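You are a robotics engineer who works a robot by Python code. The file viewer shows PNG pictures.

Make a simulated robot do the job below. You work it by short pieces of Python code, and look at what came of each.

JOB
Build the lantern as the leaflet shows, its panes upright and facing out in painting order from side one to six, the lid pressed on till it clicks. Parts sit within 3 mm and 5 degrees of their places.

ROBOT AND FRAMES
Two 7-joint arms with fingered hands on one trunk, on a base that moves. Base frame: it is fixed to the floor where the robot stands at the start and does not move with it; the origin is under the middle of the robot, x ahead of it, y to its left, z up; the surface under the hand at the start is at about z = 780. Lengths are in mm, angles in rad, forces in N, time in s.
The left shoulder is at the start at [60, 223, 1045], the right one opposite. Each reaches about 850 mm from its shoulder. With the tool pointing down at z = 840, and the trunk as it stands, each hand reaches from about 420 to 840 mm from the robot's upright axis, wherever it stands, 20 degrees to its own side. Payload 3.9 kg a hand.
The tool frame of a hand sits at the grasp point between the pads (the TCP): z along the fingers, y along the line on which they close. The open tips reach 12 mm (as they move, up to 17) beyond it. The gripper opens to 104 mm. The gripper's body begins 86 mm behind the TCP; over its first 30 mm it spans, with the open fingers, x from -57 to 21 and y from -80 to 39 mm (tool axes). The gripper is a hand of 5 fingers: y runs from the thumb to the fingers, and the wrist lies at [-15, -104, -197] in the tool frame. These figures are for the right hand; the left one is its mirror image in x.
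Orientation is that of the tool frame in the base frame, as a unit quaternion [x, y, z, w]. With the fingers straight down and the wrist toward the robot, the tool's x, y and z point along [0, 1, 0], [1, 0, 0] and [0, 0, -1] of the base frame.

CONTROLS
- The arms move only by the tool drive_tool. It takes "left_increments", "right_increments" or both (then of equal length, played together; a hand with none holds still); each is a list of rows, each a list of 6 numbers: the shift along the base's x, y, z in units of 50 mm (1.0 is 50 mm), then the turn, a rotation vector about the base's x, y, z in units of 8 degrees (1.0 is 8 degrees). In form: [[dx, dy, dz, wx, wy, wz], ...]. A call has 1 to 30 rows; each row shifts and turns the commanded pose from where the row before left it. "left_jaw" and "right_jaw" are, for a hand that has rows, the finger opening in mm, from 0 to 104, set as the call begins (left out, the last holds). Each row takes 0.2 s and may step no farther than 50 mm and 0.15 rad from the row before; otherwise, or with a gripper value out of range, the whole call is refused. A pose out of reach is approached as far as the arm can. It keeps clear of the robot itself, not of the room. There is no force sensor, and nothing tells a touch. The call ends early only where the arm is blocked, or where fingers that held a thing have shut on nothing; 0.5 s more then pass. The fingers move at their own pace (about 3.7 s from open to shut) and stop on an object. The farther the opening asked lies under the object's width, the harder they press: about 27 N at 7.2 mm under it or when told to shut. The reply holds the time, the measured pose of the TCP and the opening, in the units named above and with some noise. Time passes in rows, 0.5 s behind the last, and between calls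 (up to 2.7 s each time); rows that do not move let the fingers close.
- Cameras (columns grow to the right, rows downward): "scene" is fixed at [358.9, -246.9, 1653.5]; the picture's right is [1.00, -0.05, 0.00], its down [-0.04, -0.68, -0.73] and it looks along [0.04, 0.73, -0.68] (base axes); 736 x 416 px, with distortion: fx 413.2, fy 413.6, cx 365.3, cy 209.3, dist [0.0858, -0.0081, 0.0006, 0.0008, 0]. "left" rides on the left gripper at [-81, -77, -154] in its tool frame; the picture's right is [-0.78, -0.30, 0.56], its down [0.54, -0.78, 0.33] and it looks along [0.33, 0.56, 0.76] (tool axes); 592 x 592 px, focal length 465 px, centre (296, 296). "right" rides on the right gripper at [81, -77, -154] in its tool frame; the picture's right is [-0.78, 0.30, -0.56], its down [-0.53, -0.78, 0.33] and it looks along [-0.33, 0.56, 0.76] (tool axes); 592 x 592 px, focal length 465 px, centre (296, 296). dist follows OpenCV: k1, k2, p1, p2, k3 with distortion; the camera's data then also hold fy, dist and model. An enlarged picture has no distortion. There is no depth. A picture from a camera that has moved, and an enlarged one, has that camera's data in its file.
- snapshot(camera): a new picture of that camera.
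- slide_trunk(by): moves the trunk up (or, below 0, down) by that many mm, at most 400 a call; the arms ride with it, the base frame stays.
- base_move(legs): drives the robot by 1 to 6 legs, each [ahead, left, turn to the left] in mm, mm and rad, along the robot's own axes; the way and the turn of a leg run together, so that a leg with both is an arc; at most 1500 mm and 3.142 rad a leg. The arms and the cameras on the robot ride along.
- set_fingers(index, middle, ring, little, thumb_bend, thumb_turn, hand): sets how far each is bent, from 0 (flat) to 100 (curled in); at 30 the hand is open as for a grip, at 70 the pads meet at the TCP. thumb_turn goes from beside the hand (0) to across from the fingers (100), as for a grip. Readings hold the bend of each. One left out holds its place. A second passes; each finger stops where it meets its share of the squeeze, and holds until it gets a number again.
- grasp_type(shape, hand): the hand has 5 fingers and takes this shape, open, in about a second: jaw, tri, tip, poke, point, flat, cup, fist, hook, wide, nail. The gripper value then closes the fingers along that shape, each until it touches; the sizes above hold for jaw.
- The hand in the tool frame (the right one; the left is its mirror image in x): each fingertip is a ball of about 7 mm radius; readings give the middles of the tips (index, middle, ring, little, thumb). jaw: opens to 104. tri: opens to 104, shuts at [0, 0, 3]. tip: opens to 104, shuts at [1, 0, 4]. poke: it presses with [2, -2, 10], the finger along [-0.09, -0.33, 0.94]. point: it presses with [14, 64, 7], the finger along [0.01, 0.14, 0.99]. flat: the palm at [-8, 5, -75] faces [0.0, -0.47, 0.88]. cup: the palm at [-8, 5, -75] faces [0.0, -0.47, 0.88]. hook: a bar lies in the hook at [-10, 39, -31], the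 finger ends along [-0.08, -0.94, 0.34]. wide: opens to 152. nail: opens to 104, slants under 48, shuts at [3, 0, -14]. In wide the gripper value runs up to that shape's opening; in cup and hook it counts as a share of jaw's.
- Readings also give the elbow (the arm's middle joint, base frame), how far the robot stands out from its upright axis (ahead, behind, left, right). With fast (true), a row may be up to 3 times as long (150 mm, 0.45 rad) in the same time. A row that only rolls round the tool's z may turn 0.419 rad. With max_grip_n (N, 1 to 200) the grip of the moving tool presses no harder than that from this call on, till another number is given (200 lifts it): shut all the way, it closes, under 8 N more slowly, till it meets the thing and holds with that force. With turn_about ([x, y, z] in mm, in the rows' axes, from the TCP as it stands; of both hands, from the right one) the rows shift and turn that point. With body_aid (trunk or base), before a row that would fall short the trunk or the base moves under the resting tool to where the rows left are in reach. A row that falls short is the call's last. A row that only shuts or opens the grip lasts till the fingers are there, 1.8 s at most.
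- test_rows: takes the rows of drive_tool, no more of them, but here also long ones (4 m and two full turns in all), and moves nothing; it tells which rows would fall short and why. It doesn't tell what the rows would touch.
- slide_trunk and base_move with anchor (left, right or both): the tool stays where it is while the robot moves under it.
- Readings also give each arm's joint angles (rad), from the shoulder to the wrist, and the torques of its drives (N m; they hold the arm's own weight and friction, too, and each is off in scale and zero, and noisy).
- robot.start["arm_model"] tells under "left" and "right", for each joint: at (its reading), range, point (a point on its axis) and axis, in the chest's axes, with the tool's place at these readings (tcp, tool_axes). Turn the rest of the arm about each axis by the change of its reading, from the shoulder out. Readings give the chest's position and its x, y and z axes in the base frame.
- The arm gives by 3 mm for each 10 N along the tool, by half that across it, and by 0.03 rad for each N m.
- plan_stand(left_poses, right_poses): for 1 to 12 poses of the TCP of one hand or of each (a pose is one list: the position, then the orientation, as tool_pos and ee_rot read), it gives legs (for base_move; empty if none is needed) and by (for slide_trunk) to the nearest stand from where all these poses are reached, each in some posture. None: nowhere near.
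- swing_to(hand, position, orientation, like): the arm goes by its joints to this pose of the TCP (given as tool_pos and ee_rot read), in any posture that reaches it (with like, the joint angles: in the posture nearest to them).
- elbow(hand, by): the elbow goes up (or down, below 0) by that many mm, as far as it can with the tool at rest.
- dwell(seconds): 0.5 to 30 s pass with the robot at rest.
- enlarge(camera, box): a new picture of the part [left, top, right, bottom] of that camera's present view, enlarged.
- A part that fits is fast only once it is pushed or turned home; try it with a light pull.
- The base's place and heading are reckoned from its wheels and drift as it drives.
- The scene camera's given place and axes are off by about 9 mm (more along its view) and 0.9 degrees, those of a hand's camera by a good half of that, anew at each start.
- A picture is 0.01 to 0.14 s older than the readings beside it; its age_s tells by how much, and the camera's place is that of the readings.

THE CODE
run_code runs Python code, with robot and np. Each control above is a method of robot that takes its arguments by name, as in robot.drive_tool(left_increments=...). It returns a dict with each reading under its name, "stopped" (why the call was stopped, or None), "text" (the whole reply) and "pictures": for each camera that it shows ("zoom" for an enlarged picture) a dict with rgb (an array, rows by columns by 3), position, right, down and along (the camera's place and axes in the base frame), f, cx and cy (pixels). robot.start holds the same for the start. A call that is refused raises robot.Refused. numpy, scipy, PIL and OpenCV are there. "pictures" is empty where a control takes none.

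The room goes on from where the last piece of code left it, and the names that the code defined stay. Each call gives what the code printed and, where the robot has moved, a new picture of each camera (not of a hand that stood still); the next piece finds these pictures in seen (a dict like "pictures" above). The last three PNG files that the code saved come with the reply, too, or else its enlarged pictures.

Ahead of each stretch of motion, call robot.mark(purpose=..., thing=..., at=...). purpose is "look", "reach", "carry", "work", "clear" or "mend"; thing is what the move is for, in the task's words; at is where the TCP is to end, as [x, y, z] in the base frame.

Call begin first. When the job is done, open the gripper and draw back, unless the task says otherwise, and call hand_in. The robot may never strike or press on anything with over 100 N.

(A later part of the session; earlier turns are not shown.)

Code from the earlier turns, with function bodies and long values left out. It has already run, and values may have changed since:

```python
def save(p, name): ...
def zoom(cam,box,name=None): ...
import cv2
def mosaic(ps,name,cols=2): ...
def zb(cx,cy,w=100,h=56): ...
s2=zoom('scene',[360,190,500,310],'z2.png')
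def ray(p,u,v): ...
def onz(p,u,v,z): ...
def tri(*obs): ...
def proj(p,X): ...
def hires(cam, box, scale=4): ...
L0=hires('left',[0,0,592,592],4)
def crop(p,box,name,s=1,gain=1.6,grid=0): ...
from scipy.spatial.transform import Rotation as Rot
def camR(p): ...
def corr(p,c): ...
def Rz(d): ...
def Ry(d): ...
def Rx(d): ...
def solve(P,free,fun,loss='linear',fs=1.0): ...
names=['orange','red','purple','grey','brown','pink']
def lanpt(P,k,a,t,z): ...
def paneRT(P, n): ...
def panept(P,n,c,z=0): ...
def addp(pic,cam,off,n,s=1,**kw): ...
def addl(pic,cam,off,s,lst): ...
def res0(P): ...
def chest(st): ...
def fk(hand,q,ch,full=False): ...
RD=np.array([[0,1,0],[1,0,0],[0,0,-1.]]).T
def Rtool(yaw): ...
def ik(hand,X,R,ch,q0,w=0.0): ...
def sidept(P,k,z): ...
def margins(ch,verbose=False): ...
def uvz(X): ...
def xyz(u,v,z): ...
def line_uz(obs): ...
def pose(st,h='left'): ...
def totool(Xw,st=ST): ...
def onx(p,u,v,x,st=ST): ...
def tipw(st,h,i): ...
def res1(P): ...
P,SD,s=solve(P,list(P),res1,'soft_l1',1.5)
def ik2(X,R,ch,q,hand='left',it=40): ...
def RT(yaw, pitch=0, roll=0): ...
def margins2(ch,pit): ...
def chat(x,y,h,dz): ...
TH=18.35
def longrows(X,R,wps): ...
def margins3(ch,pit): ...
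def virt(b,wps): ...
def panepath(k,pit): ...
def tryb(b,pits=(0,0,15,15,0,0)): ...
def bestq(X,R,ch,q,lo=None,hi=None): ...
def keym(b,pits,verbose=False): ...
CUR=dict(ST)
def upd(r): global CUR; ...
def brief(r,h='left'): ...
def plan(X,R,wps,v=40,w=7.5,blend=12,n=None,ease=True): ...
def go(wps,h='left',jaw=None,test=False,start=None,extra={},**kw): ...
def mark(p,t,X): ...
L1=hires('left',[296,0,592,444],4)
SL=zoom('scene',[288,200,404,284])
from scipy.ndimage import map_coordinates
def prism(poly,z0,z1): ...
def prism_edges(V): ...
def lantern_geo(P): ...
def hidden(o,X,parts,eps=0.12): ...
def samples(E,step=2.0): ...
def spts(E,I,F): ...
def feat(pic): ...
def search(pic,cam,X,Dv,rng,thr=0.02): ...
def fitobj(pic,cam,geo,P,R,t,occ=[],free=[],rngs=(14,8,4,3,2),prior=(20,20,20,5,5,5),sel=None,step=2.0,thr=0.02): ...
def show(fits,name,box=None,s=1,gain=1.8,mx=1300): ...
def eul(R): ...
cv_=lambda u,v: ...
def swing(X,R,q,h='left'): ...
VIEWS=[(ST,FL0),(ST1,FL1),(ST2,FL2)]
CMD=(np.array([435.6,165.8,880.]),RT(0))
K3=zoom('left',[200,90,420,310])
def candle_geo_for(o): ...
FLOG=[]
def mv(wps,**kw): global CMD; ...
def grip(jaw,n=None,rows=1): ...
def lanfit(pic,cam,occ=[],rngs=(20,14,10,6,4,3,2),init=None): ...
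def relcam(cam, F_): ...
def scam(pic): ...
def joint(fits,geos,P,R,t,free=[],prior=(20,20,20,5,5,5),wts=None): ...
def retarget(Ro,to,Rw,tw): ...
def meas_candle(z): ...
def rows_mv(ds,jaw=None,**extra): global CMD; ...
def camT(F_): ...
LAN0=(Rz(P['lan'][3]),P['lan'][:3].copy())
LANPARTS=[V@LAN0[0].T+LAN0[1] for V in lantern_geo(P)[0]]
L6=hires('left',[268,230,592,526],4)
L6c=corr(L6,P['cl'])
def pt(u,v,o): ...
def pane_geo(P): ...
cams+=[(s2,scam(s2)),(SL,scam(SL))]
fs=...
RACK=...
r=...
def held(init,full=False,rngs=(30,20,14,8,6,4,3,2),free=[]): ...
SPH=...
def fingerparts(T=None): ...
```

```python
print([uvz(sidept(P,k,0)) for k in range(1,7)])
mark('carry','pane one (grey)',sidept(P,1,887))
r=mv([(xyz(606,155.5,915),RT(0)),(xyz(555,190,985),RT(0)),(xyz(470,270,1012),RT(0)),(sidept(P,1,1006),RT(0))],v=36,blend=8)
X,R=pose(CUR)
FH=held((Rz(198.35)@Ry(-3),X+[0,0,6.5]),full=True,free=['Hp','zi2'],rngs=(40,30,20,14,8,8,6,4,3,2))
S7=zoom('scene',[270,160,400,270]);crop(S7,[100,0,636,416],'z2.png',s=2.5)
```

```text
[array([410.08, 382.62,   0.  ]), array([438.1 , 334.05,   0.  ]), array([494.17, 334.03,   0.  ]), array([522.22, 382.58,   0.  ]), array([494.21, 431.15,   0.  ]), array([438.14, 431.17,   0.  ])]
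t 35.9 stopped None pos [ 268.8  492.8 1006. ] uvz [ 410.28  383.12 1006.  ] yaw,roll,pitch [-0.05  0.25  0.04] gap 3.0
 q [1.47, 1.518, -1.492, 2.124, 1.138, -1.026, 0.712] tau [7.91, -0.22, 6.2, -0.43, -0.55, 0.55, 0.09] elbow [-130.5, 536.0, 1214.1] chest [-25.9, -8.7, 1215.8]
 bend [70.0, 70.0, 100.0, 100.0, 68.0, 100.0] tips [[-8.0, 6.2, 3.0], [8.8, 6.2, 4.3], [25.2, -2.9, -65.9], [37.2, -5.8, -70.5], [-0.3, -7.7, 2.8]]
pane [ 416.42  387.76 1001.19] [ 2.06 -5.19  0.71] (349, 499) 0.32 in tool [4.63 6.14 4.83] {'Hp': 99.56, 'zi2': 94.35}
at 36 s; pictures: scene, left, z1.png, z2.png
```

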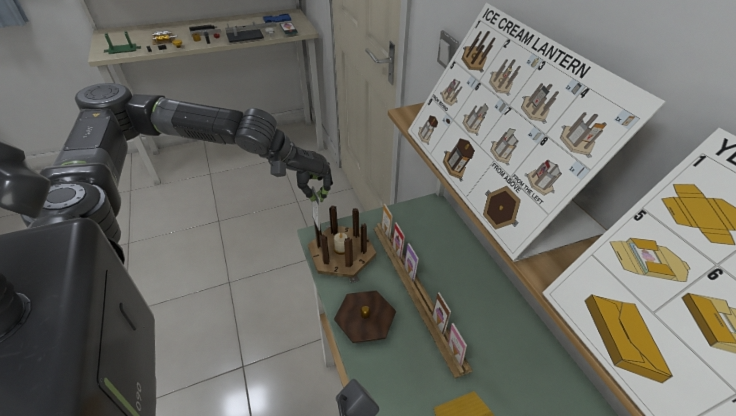

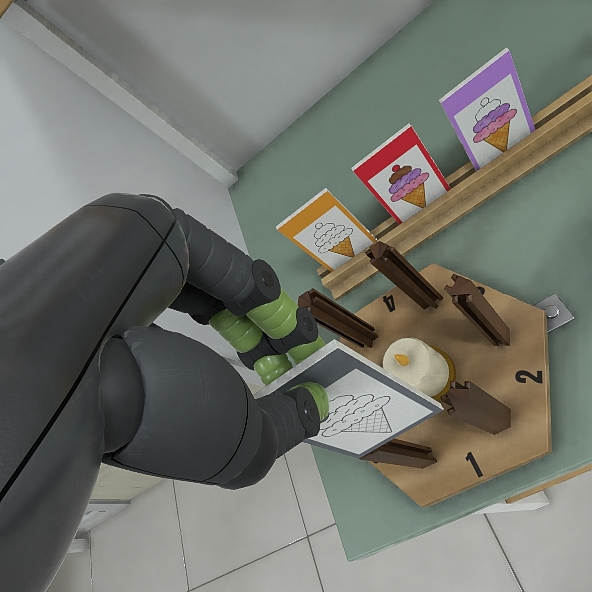

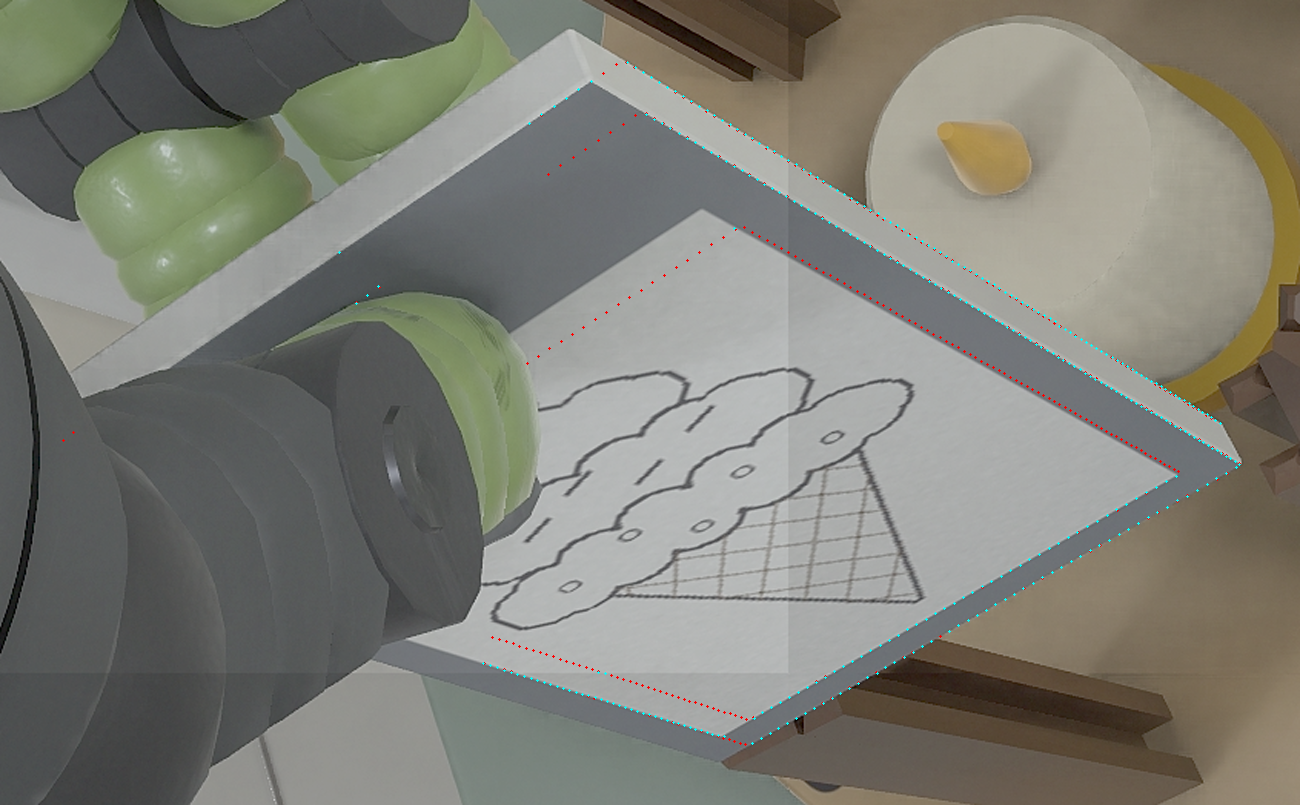

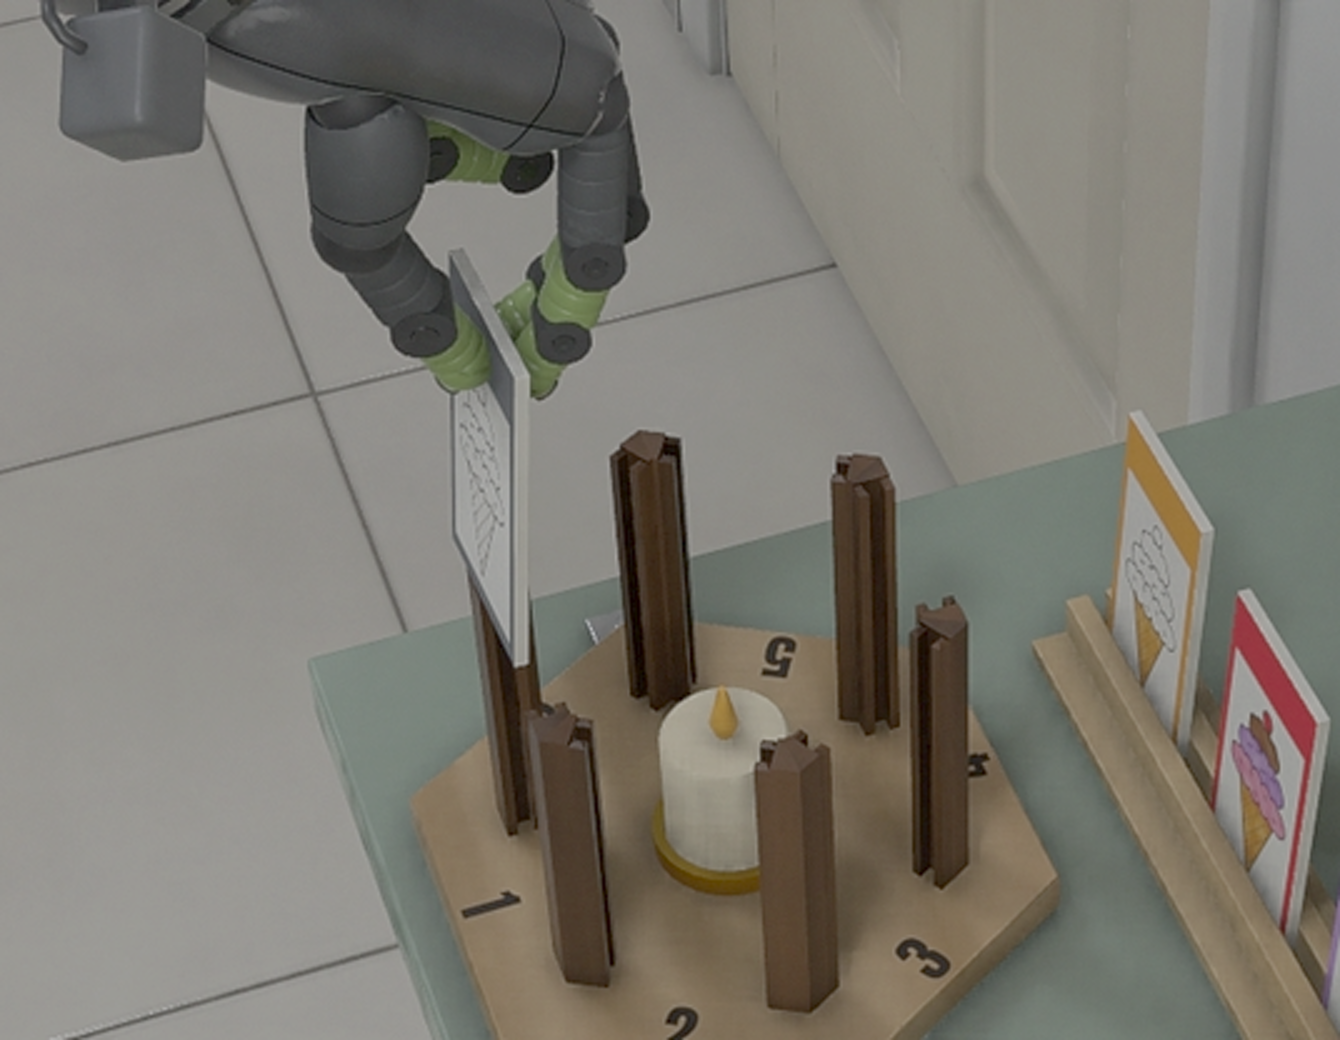

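```python
allv=FH['vis'];bx=np.maximum(allv.min(0)-40,0).astype(int);bx2=(allv.max(0)+40).astype(int);sc=min(1.8,1300/max(bx2-bx))
cs_=[(591,83),(1241,463),(724,762),(701,209),(1177,475),(724,737),(570,30),(1222,424)]
uvs=np.array(cs_)/sc+bx
def cpts(Q):
    T,W=Q['T']/2,Q['Wd']/2
    return np.array([[T,W,0],[T,W,-Q['Hp']],[T,-W,-Q['Hp']],[T,Q['wr'],-Q['zi1']],[T,Q['wr'],-Q['zi2']],[T,-Q['wl'],-Q['zi2']],[-T,W,0],[-T,W,-Q['Hp']]])
Q=dict(P);Q['d']=np.zeros(6);R_,t_=Rz(198.35)@Ry(-3),X+[0,0,6.5]
Q,_,s=solve(Q,['d','Hp','zi2'],lambda Q:(proj(FH['cam'],cpts(Q)@(Rot.from_rotvec(np.radians(Q['d'][3:])).as_matrix()@R_).T+t_+Q['d'][:3])-uvs).ravel())
print(Q['d'],Q['Hp'],Q['zi2'],s.fun)
P.update(Hp=float(Q['Hp']),zi2=float(Q['zi2']))
init=(Rot.from_rotvec(np.radians(Q['d'][3:])).as_matrix()@R_,t_+Q['d'][:3])
PLACED=[]
def sideRT(k): return Rz(P['lan'][3]+60*(k-1)),sidept(P,k,P['lan'][2])
CANDLE=[candle_geo_for(np.array([100,0,0]))(P)[0][0]+LAN0[1]+[0,0,45.2]]
def report(k,R,t):
    Rs,ts=sideRT(k);b=t+R@[0,0,-P['Hp']]
    print(' side',k,'foot(out,right,up)',(b-ts)@Rs,'corners',[(b+R@[0,y,0]-ts)@Rs-[0,y,0] for y in (-27,27)],'yaw,pitch,roll',eul(Rs.T@R))
def meas(k,init,free=[],rngs=(8,5,3,2),box=[148,148,592,592],sbox=[275,160,405,270]):
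    # init: pane pose in the frame of the readings
    L=hires('left',box,4);c=corr(L,P['cl']);fp=fingerparts()
    F1=fitobj(L,c,pane_geo,P,*init,occ=fp+LANPARTS,rngs=rngs,step=1,prior=(5,5,5,4,4,4))
    pp=[pane_geo(P)[0][0]@F1['R'].T+F1['t']]
    FL=lanfit(L,c,occ=fp+pp+PLACED+CANDLE,rngs=(24,16,10,6,4,3,2));VIEWS.append((dict(CUR),FL))
    A=LAN0[0]@FL['R'].T;tr=lambda X:(X-FL['t'])@A.T+LAN0[1]
    F1['cam']=relcam(c,FL);R,t=A@F1['R'],tr(F1['t']);print('hand',F1['N'],round(F1['rms'],2));report(k,R,t)
    S=zoom('scene',sbox)
    F2=fitobj(S,scam(S),pane_geo,P,R,t,occ=[tr(v) for v in fp]+LANPARTS+PLACED,rngs=(3,2,2),step=1,prior=(1,1,1,1,1,1))
    R,t,q_,e=joint([F1,F2],[pane_geo]*2,P,R,t,free);print('joint',F2['N'],q_,e);P.update(q_);report(k,R,t)
    X,Rt=pose(CUR);X,Rt=tr(X),A@Rt
    global INH
    INH=(Rt.T@R,(t-X)@Rt);print(' in tool',INH[1],eul(Rz(180).T@RD@INH[0]),'true tcp - cmd',X-CMD[0])
    show([F1,FL],'z1.png');show([F2],'z2.png',box=[100,0,636,416],s=2.2)
    return R,t
Rp,tp=meas(1,init,free=['Hp','zi2'])
```

```text
[ 1.38  2.08  2.87 -1.21  1.62  2.37] 100.50204443404063 95.2090690822941 [ 0.2   0.26  0.85  1.36 -0.06  0.47  0.46 -0.33  0.56 -0.76  0.07 -0.6  -0.6   0.01 -1.48 -0.41]
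lantern [322.47 509.76 794.35] [-161.7     0.05    0.14] (1941, 2001) 0.17
hand (537, 542) 0.38
 side 1 foot(out,right,up) [  6.85  -0.46 121.92] corners [array([  7.97,  -0.44, 121.77]), array([  5.74,  -0.49, 122.06])] yaw,pitch,roll [ 2.34 -4.86  0.31]
joint (580, 604) {'Hp': 99.31, 'zi2': 94.39} 0.3
 side 1 foot(out,right,up) [  7.1   -0.19 123.  ] corners [array([  8.15,  -0.17, 122.76]), array([  6.05,  -0.21, 123.24])] yaw,pitch,roll [ 2.19 -5.14  0.51]
 in tool [  1.28   1.76 -10.2 ] [ 2.15 -5.06  0.91] true tcp - cmd [-0.08  0.19 -0.5 ]
at 36 s; pictures: z1.png, z2.png
```

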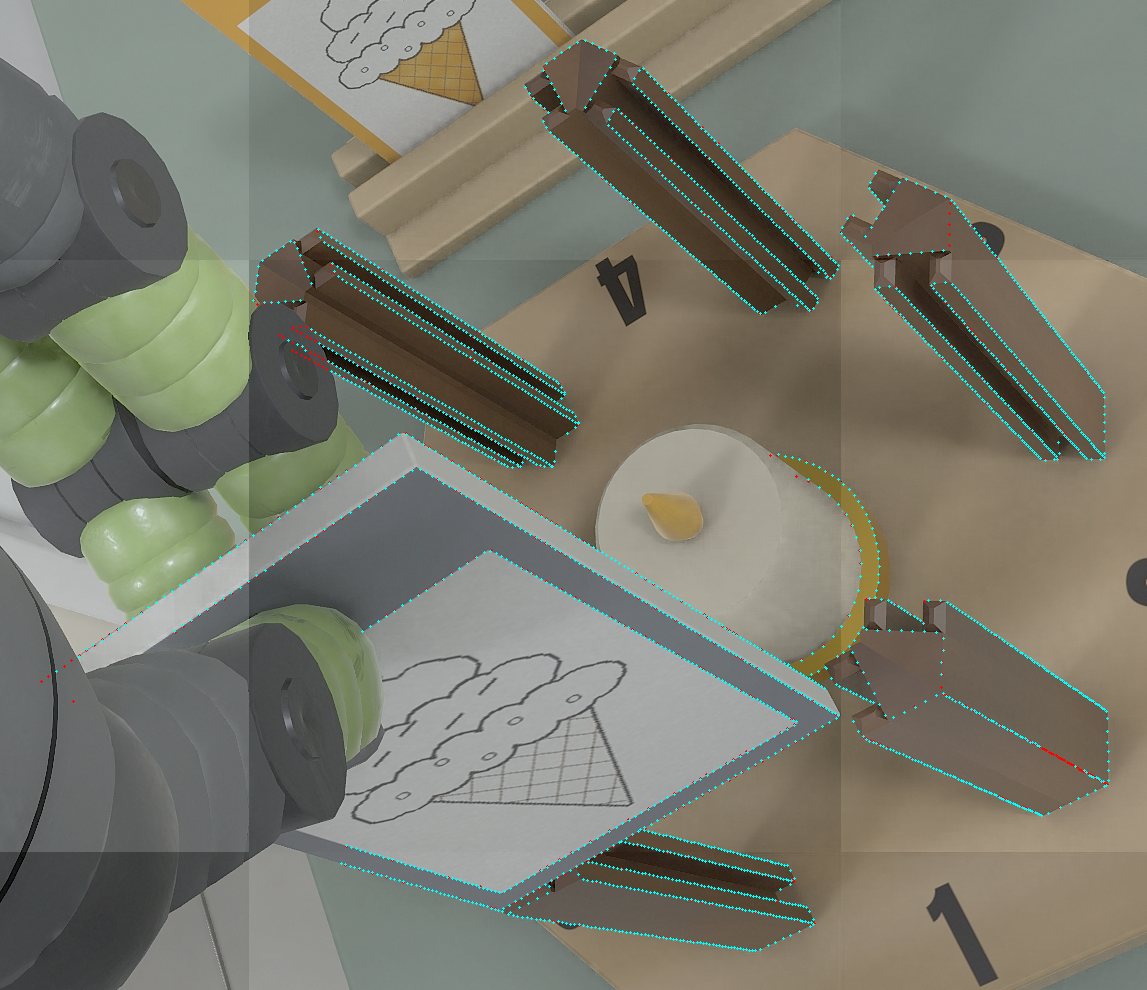

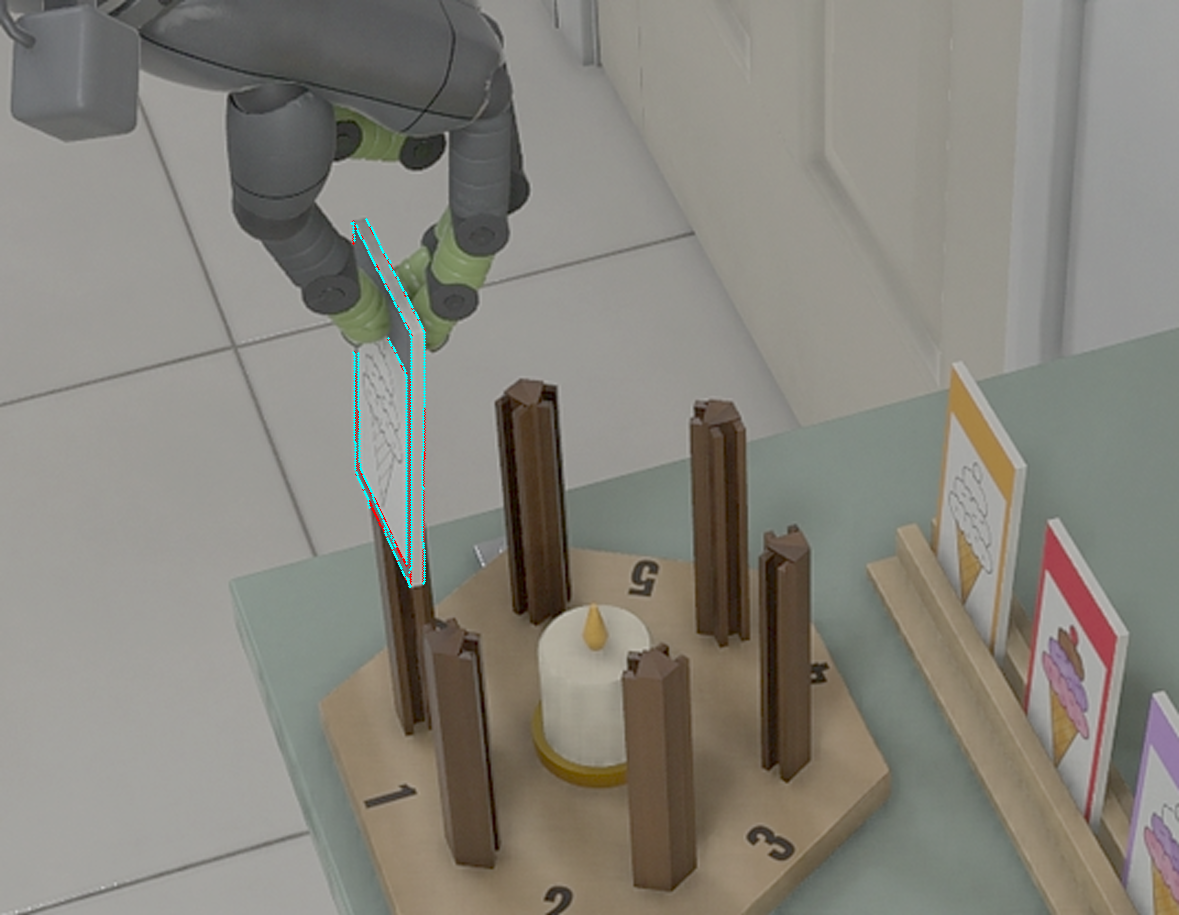

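```python
def aim(k,Rp,tp,h,off=(0,0)):
    Rs,ts=sideRT(k)
    return retarget(Rp,tp+Rp@[0,0,-P['Hp']],Rs,ts+Rs@[off[0],off[1],h])
def inh_init():
    X,R=pose(CUR);return R@INH[0],X+R@INH[1]
r=mv([aim(1,Rp,tp,106.5)],v=8,w=2.5)
Rp,tp=meas(1,inh_init(),free=['Hp','zi2'])
```

```text
t 37.0 stopped None pos [266.8 491.7 990. ] uvz [408.03 382.7  990.  ] yaw,roll,pitch [-2.03  0.85 -4.95] gap 2.0
 q [1.412, 1.567, -1.532, 2.173, 1.0, -0.878, 0.761] tau [7.29, 1.62, 6.24, -0.01, -0.55, 0.64, 0.11] elbow [-145.6, 533.8, 1212.6] chest [-25.9, -8.7, 1215.8]
 bend [70.0, 70.0, 100.0, 100.0, 68.0, 100.0] tips [[-7.7, 5.3, 4.5], [8.8, 6.2, 4.3], [25.2, -2.9, -65.9], [37.2, -5.8, -70.5], [-0.3, -7.7, 2.8]]
lantern [321.93 510.69 794.36] [-161.76    0.06    0.06] (1716, 1792) 0.14
hand (531, 538) 0.28
 side 1 foot(out,right,up) [  1.92  -1.56 105.63] corners [array([  1.48,  -1.55, 106.1 ]), array([  2.36,  -1.57, 105.16])] yaw,pitch,roll [-0.93 -0.63 -1.  ]
joint (609, 615) {'Hp': 99.58, 'zi2': 94.65} 0.45
 side 1 foot(out,right,up) [  1.98  -1.49 105.81] corners [array([  1.51,  -1.48, 106.31]), array([  2.46,  -1.5 , 105.31])] yaw,pitch,roll [-1.   -0.51 -1.06]
 in tool [ 0.8   1.69 -9.55] [ 0.91 -5.41 -0.23] true tcp - cmd [-1.13 -0.09 -0.26]
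at 37 s; pictures: scene, left, z1.png, z2.png
```

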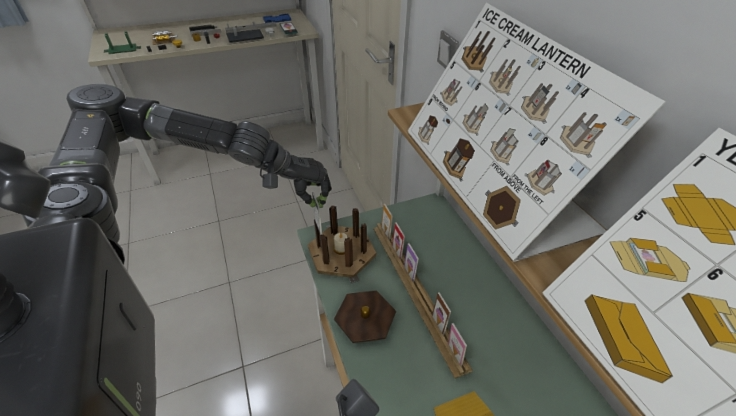

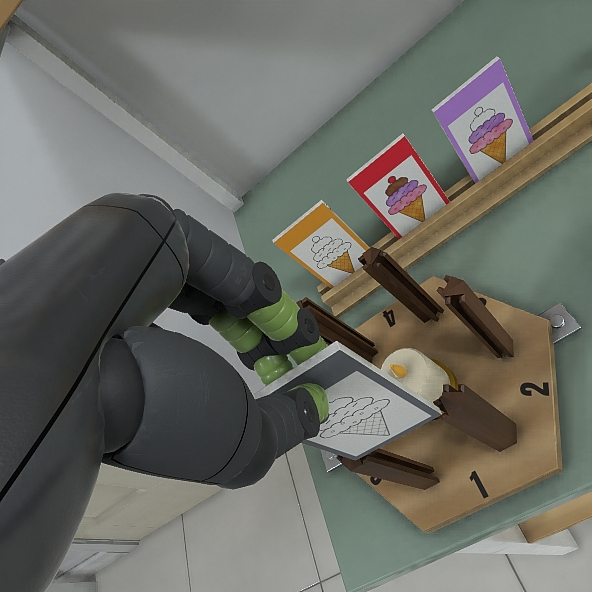

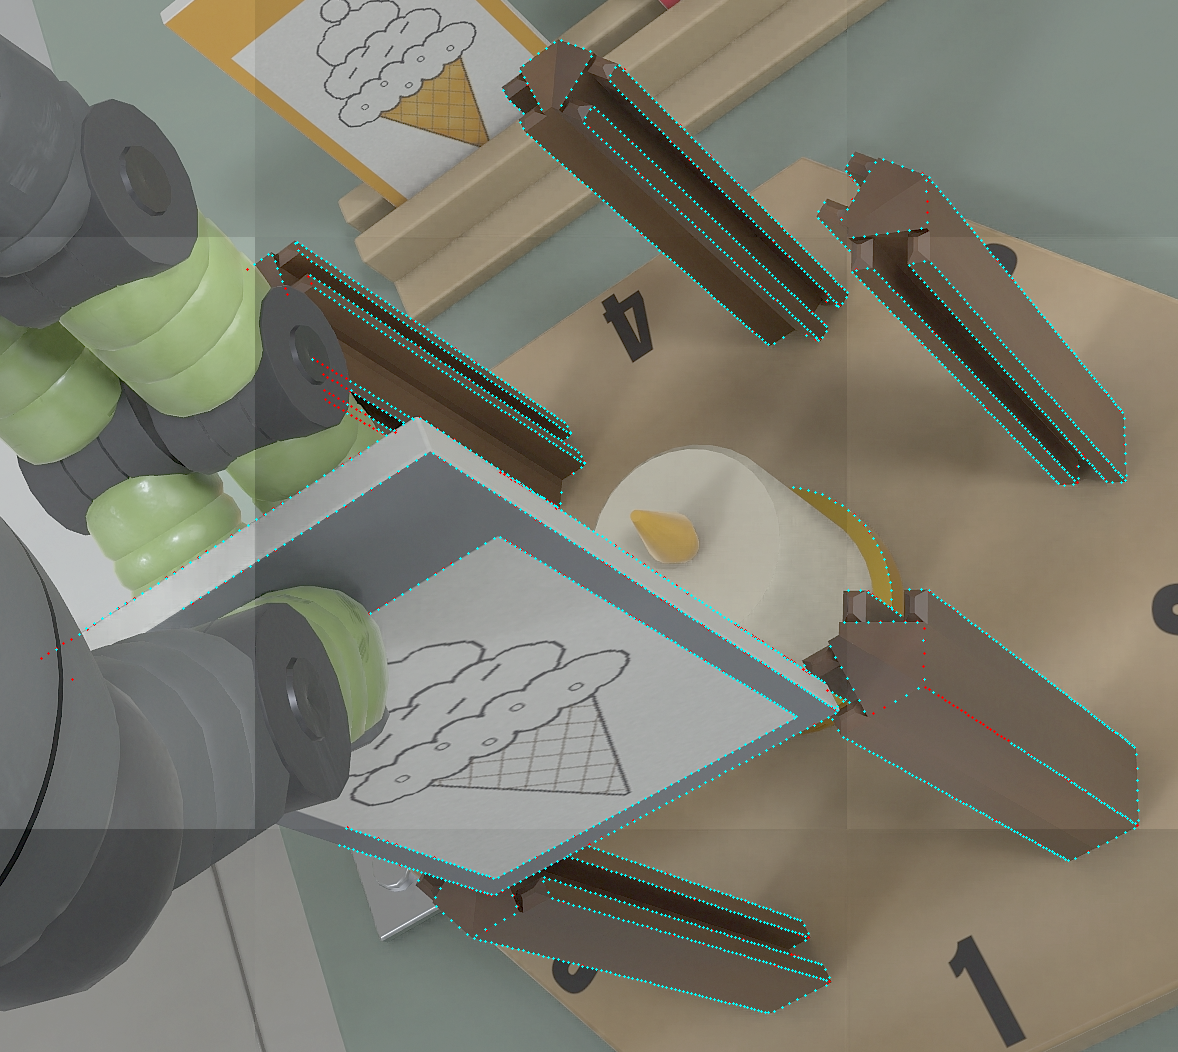

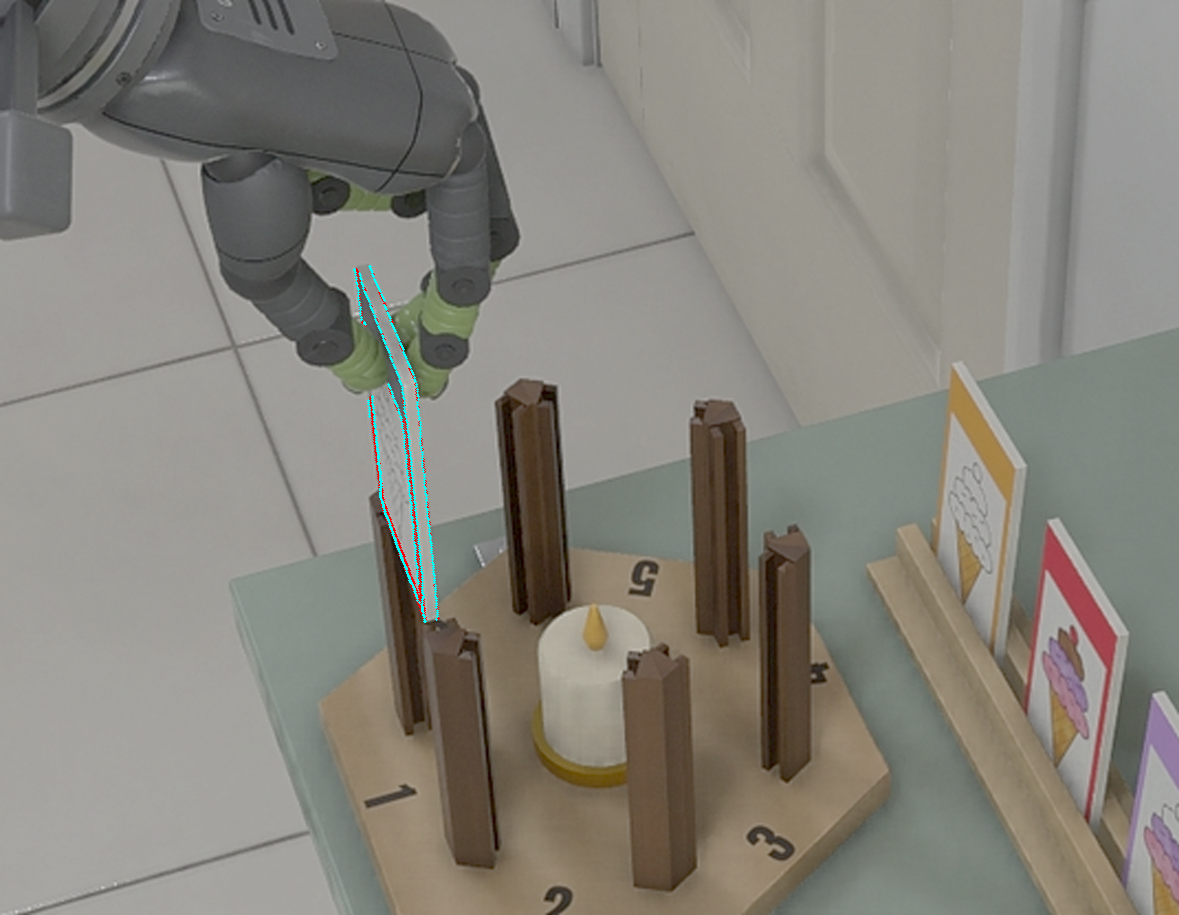

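```python
def steps(ps,jaw=None,**extra):
    global CMD
    a=dict(left_increments=longrows(*CMD,ps),**extra)
    t=robot.test_rows(left_increments=a['left_increments'])['text'].split('\n')[0]
    if not t.startswith('every'): print('TEST',t);return None
    if jaw is not None: a['left_jaw']=float(jaw)
    r=upd(robot.drive_tool(**a));brief(r)
    CMD=ps[-1] if not r['stopped'] else pose(r)
    if r['stopped']: print(r['text'])
    print(' cmd',CMD[0],'err',pose(r)[0]-CMD[0]);FLOG.append((r['left_bend'],r['left_fingertips']))
    return r
P.update(Hp=99.45,zi2=94.5)
r=steps([aim(1,Rp,tp,h) for h in (105.5,104.5,102.5,100)])
Rp,tp=meas(1,inh_init())
```

```text
t 38.1 stopped None pos [268.1 491.2 983.5] uvz [409.11 381.82 983.5 ] yaw,roll,pitch [-1.09 -0.12 -5.64] gap 1.8
 q [1.396, 1.567, -1.545, 2.169, 0.963, -0.846, 0.805] tau [6.67, 1.63, 6.05, -0.12, -0.56, 0.58, 0.07] elbow [-145.6, 533.8, 1212.6] chest [-25.9, -8.7, 1215.8]
 bend [70.0, 70.0, 100.0, 100.0, 68.0, 100.0] tips [[-8.9, 5.8, 4.6], [8.8, 6.2, 4.3], [25.2, -2.9, -65.9], [37.2, -5.8, -70.5], [-0.3, -7.7, 2.8]]
 cmd [269.39 491.36 983.86] err [-1.29 -0.16 -0.36]
lantern [322.83 509.62 794.91] [-161.68    0.09    0.16] (1680, 1779) 0.15
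hand (425, 527) 0.3
 side 1 foot(out,right,up) [-0.52 -0.52 94.39] corners [array([-0.62, -0.52, 94.51]), array([-0.42, -0.52, 94.27])] yaw,pitch,roll [-0.22 -0.34 -0.26]
joint (601, 614) {} 0.73
 side 1 foot(out,right,up) [-0.51 -0.51 94.41] corners [array([-0.63, -0.51, 94.53]), array([-0.39, -0.52, 94.29])] yaw,pitch,roll [-0.25 -0.35 -0.26]
 in tool [ 0.93  2.97 -4.91] [ 0.81 -5.9  -0.3 ] true tcp - cmd [-1.67 -0.31 -1.38]
at 38 s; pictures: scene, left, z1.png, z2.png
```

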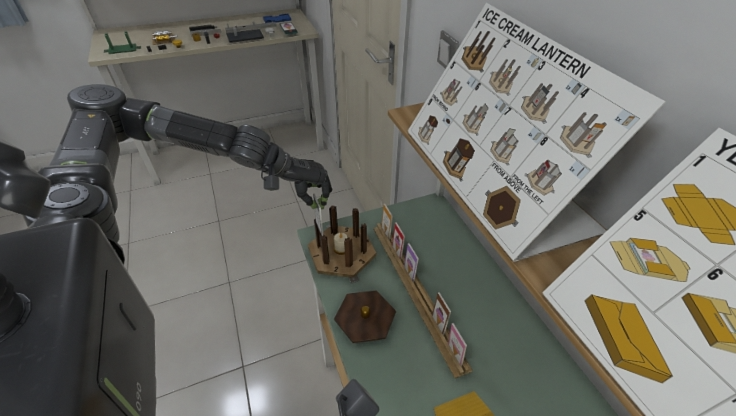

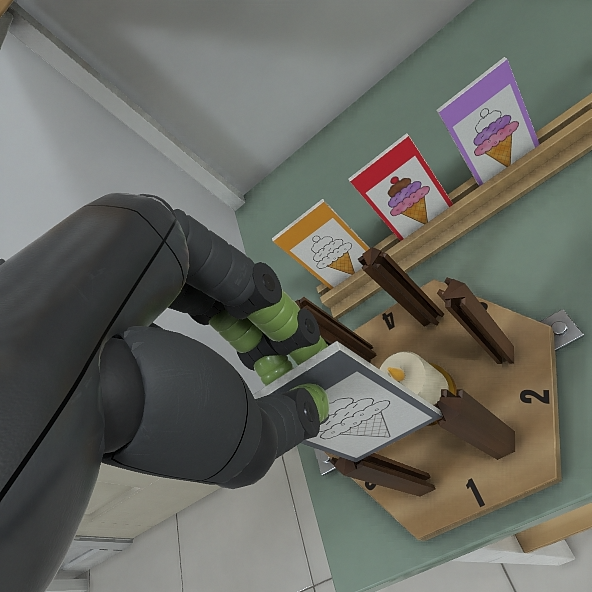

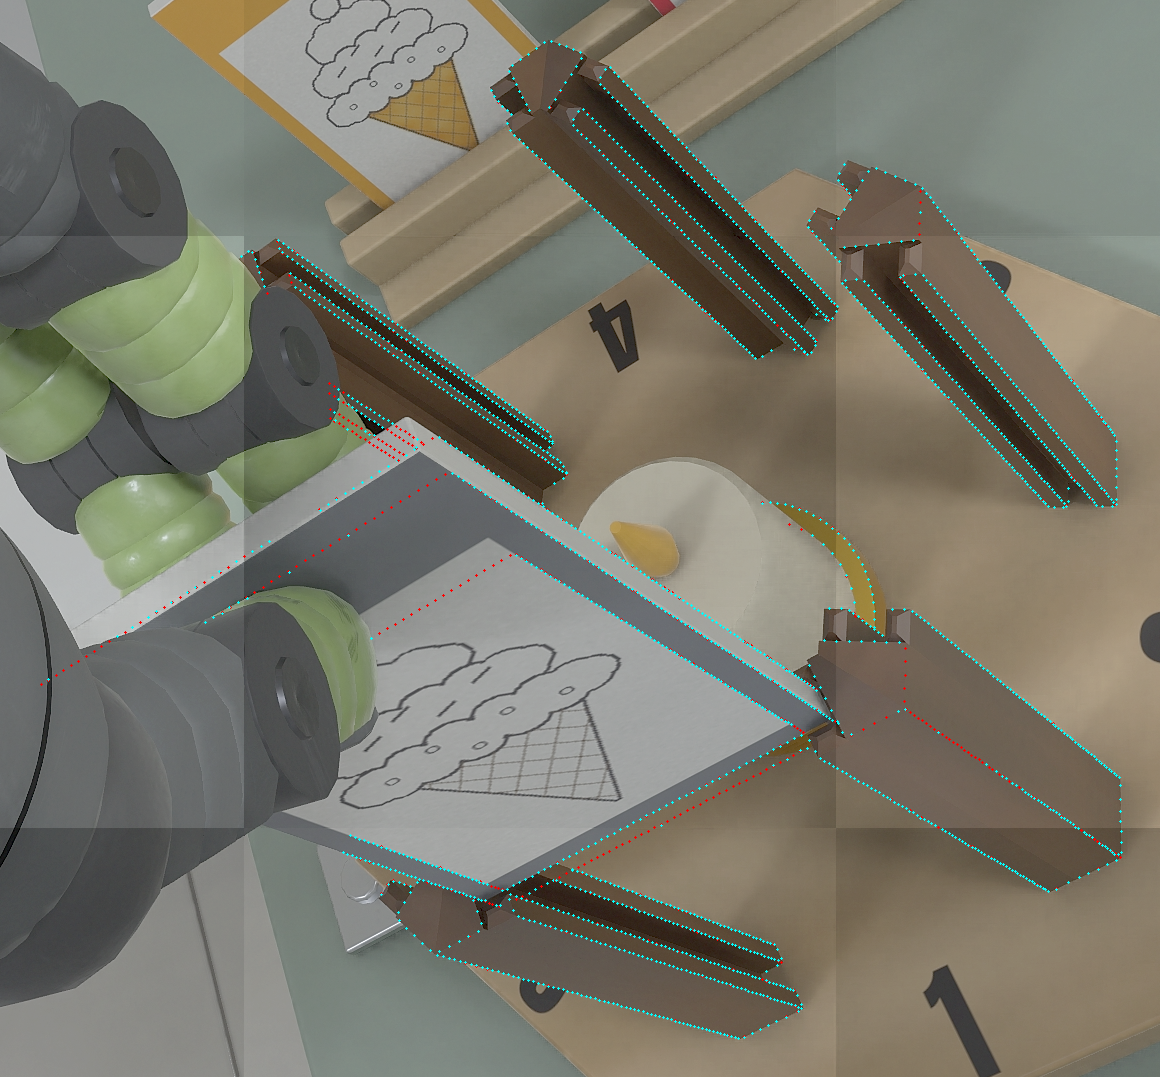

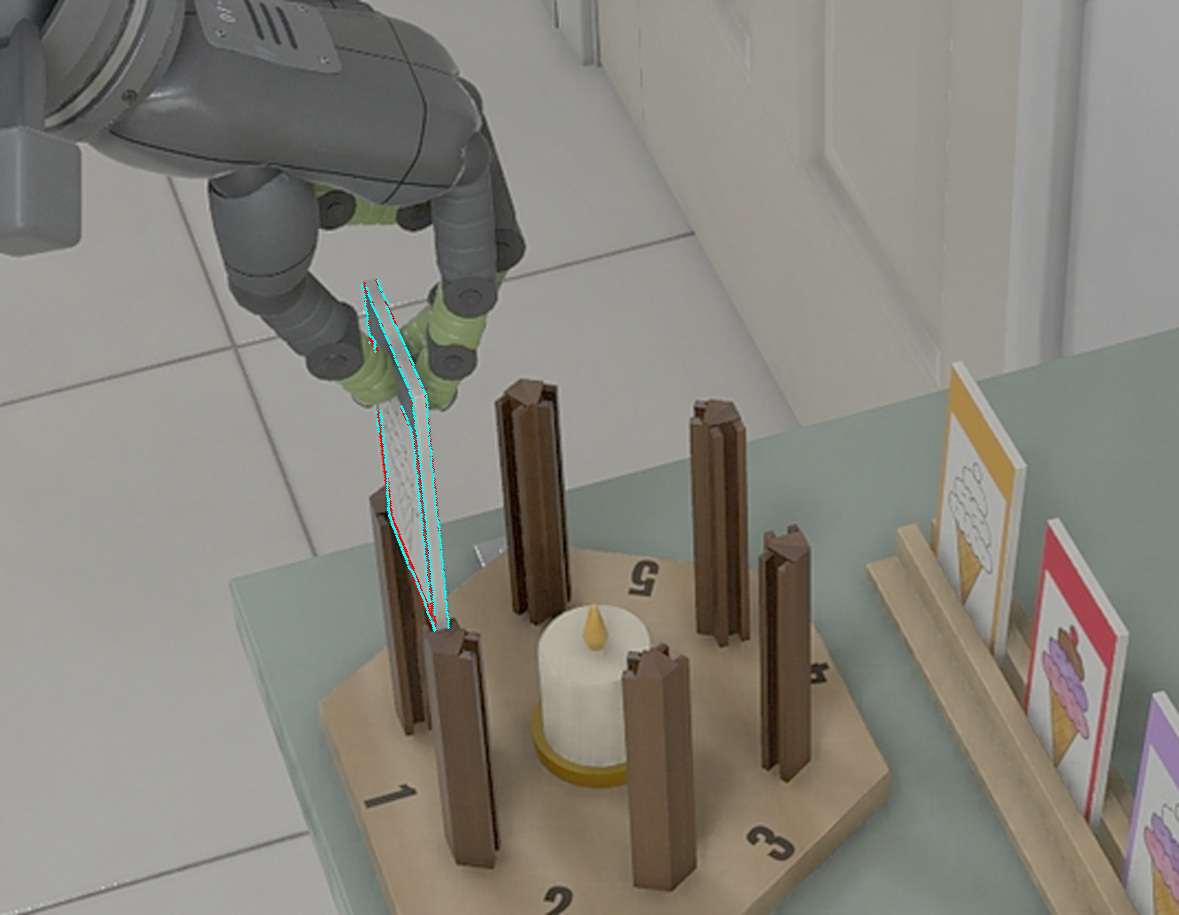

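```python
def prealign(pic,cam,R,t,occ,full=True,rngs=(40,30,20,12,8,5)):
    if 'mn' not in pic: pic['mn']=cv2.GaussianBlur(np.log(pic['rgb'].min(2).astype(np.float32)+20),(0,0),1.2)
    im=pic['mn'];parts,E=pane_geo(P);I,F=samples(E,1.5);Xl=spts(E,I,F)
    outn=np.array([[0,0,1],[0,1,0],[0,0,-1],[0,-1,0.]])[I%4];Q={'d':np.zeros(6)}
    def RTq(Q): return Rot.from_rotvec(np.radians(Q['d'][3:])).as_matrix()@R,t+Q['d'][:3]
    for rng in rngs:
        R2,t2=RTq(Q);X=Xl@R2.T+t2;N=outn@R2.T;V=cam['position']-X;V/=np.linalg.norm(V,axis=1)[:,None]
        v=((I>=8)|((I>=4)&((N*V).sum(1)>0.12)))&~hidden(cam['position'],X,list(occ))
        if not full: v&=Xl[:,2]>-68
        uv=proj(cam,X[v]);d=proj(cam,X[v]+0.01*(E[I[v],1]-E[I[v],0])@R2.T)-uv;d/=np.linalg.norm(d,axis=1)[:,None]
        n=np.stack([-d[:,1],d[:,0]],1);n*=np.sign(((proj(cam,X[v]+0.1*N[v])-uv)*n).sum(1))[:,None]
        ts=np.arange(-rng-2,rng+2.1);q=uv[:,None]+n[:,None]*ts[None,:,None]
        pr=sum(map_coordinates(im,[q[...,1]+a*d[:,1:2],q[...,0]+a*d[:,0:1]],order=1) for a in (-6,-3,0,3,6))/5
        g=(pr[:,4:]-pr[:,:-4])*np.where(I[v]>=8,-1,1)[:,None];ts=ts[2:-2]
        j=(g*np.exp(-0.5*(ts/(1.2*rng))**2)).argmax(1);ok=g[np.arange(len(j)),j]>0.1
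        m=(uv+n*ts[j][:,None])[ok];n=n[ok];Y=Xl[v][ok]
        def f(Q):
            R2,t2=RTq(Q);return np.r_[((proj(cam,Y@R2.T+t2)-m)*n).sum(1),Q['d']/[3,3,3,4,4,4]*rng/4]
        Q,_,s=solve(Q,['d'],f,'cauchy',rng/5)
    return RTq(Q)
def meas(k,init=None,free=[],rngs=(30,20,12,8,5),box=[148,148,592,592],sbox=[275,160,405,270],L=None):
    global INH,INC,LASTL
    L=L or hires('left',box,4);LASTL=L;c=corr(L,P['cl']);fp=fingerparts()
    if init is None: init=(camR(c)@INC[0],c['position']+camR(c)@INC[1])
    init=prealign(L,c,*init,fp+LANPARTS+PLACED,rngs=rngs)
    pp=[pane_geo(P)[0][0]@init[0].T+init[1]]
    FL=lanfit(L,c,occ=fp+pp+PLACED+CANDLE,rngs=(24,16,10,6,4,3,2));VIEWS.append((dict(CUR),{k_:v for k_,v in FL.items() if k_ in('R','t')}))
    A=LAN0[0]@FL['R'].T;tr=lambda X:(X-FL['t'])@A.T+LAN0[1];itr=lambda X:(X-LAN0[1])@A+FL['t']
    F1=fitobj(L,c,pane_geo,P,*init,occ=fp+[itr(v) for v in LANPARTS+PLACED],rngs=(4,3,2),step=1,prior=(5,5,5,4,4,4))
    F1['cam']=relcam(c,FL);R,t=A@F1['R'],tr(F1['t']);print('hand',F1['N'],round(F1['rms'],2));report(k,R,t)
    S=zoom('scene',sbox)
    F2=fitobj(S,scam(S),pane_geo,P,R,t,occ=[tr(v) for v in fp]+LANPARTS+PLACED,rngs=(2,2),step=1,prior=(.3,.3,.3,.3,.3,.3))
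    R,t,q_,e=joint([F1,F2],[pane_geo]*2,P,R,t,free);print('joint',F2['N'],q_,e);P.update(q_);report(k,R,t)
    X,Rt=pose(CUR);X,Rt=tr(X),A@Rt
    INH=(Rt.T@R,(t-X)@Rt);print(' in tool',INH[1],eul(Rz(180).T@RD@INH[0]),'true tcp - cmd',X-CMD[0])
    Rc=camR(F1['cam']);INC=(Rc.T@R,(t-F1['cam']['position'])@Rc)
    show([F1,FL],'z1.png',mx=1000);show([F2],'z2.png',box=[100,0,636,416],s=1.7)
    return R,t
Lp=VIEWS[-1][1]['pic']
Rp,tp=meas(1,inh_init(),L=Lp)
```

```text
lantern [322.83 509.62 794.91] [-161.68    0.09    0.16] (1690, 1762) 0.15
hand (536, 549) 0.31
 side 1 foot(out,right,up) [-0.52 -0.49 99.35] corners [array([-0.62, -0.49, 99.44]), array([-0.42, -0.49, 99.26])] yaw,pitch,roll [-0.21 -0.45 -0.2 ]
joint (597, 614) {} 0.44
 side 1 foot(out,right,up) [-0.38 -0.36 99.73] corners [array([-0.52, -0.36, 99.83]), array([-0.24, -0.36, 99.63])] yaw,pitch,roll [-0.29 -0.4  -0.21]
 in tool [  0.86   3.44 -10.21] [ 0.76 -5.95 -0.24] true tcp - cmd [-1.67 -0.31 -1.38]
at 38 s; pictures: z1.png, z2.png
```

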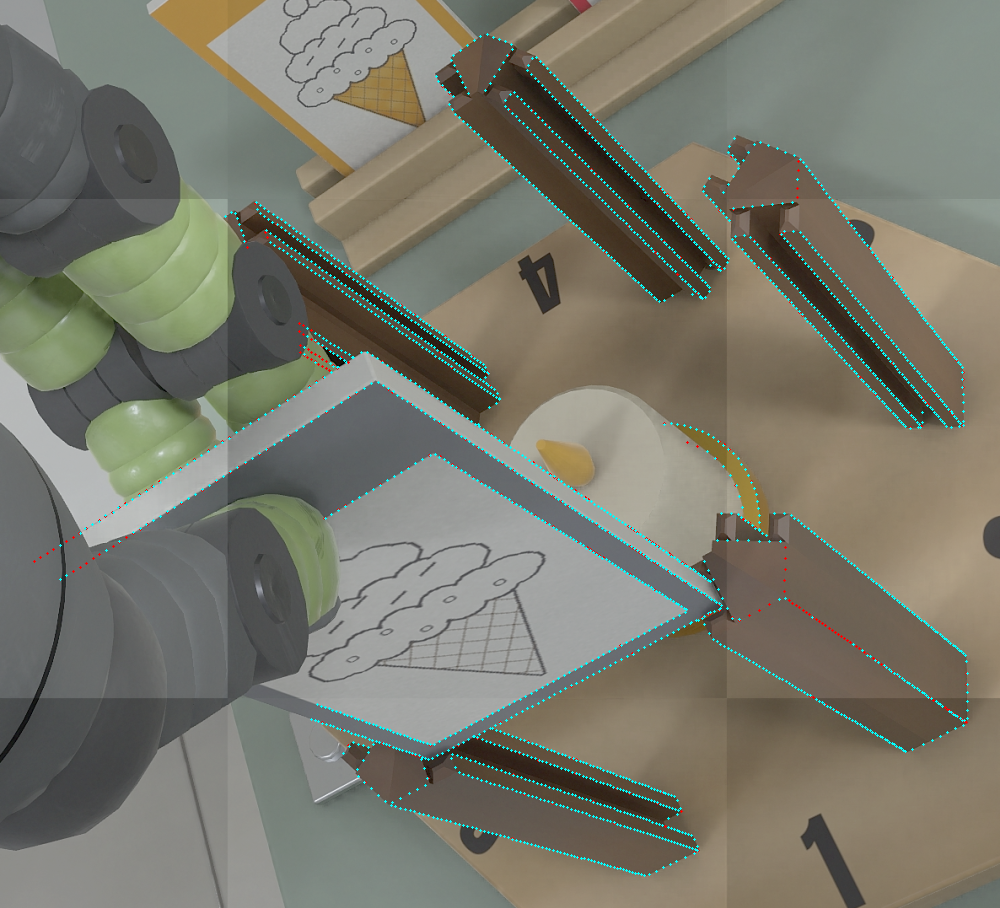

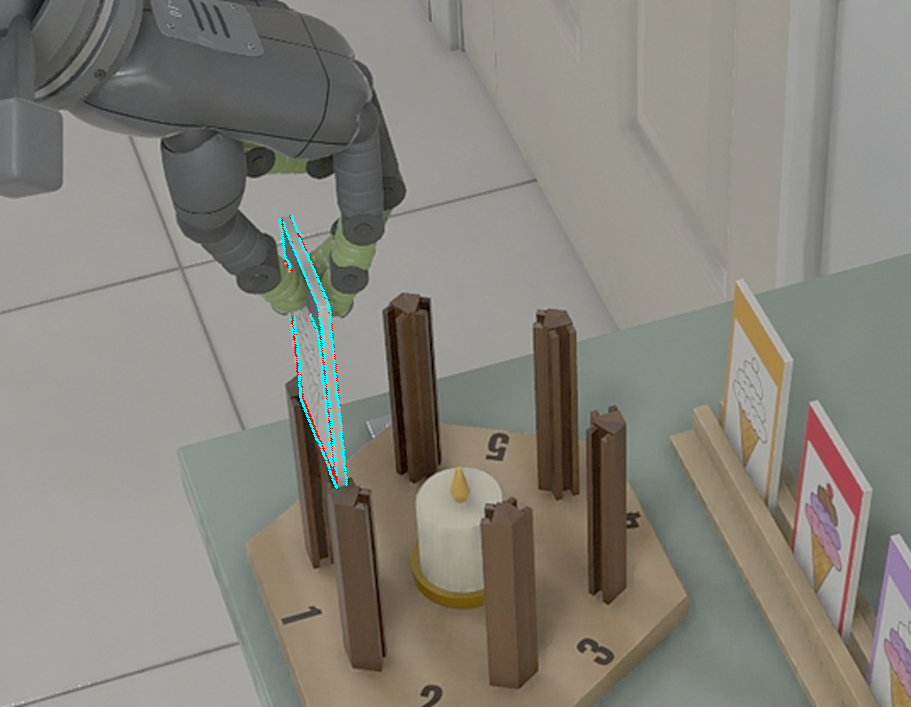

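```python
r=steps([aim(1,Rp,tp,h) for h in (95,87,77,66,55,44,34,27)])
Rp,tp=meas(1)
```

```text
t 40.0 stopped None pos [268.6 492.1 911.3] uvz [409.87 382.52 911.3 ] yaw,roll,pitch [-1.12 -0.67 -6.05] gap 1.8
 q [1.241, 1.517, -1.639, 2.103, 0.691, -0.674, 1.0] tau [7.52, 2.81, 5.84, 0.94, -0.53, 0.34, 0.14] elbow [-133.9, 538.2, 1203.2] chest [-25.8, -8.6, 1215.8]
 bend [70.0, 70.0, 100.0, 100.0, 68.0, 100.0] tips [[-8.9, 5.8, 4.6], [8.8, 6.2, 4.3], [25.2, -2.9, -65.9], [37.2, -5.8, -70.5], [-0.3, -7.7, 2.8]]
 cmd [268.46 491.03 911.14] err [0.14 1.07 0.16]
lantern [322.35 510.23 794.85] [-161.73    0.04    0.02] (1371, 1503) 0.18
hand (269, 275) 0.3
 side 1 foot(out,right,up) [-0.19 -0.27 25.75] corners [array([-0.37, -0.27, 25.61]), array([-0.01, -0.28, 25.88])] yaw,pitch,roll [-0.39 -0.    0.28]
joint (311, 314) {} 0.4
 side 1 foot(out,right,up) [ 0.14  0.17 26.61] corners [array([-0.06,  0.17, 26.44]), array([ 0.34,  0.16, 26.78])] yaw,pitch,roll [-0.42  0.15  0.36]
 in tool [ 0.77  1.15 -9.51] [ 0.62 -5.85 -0.35] true tcp - cmd [-0.09  0.68 -0.84]
at 40 s; pictures: scene, left, z1.png, z2.png
```

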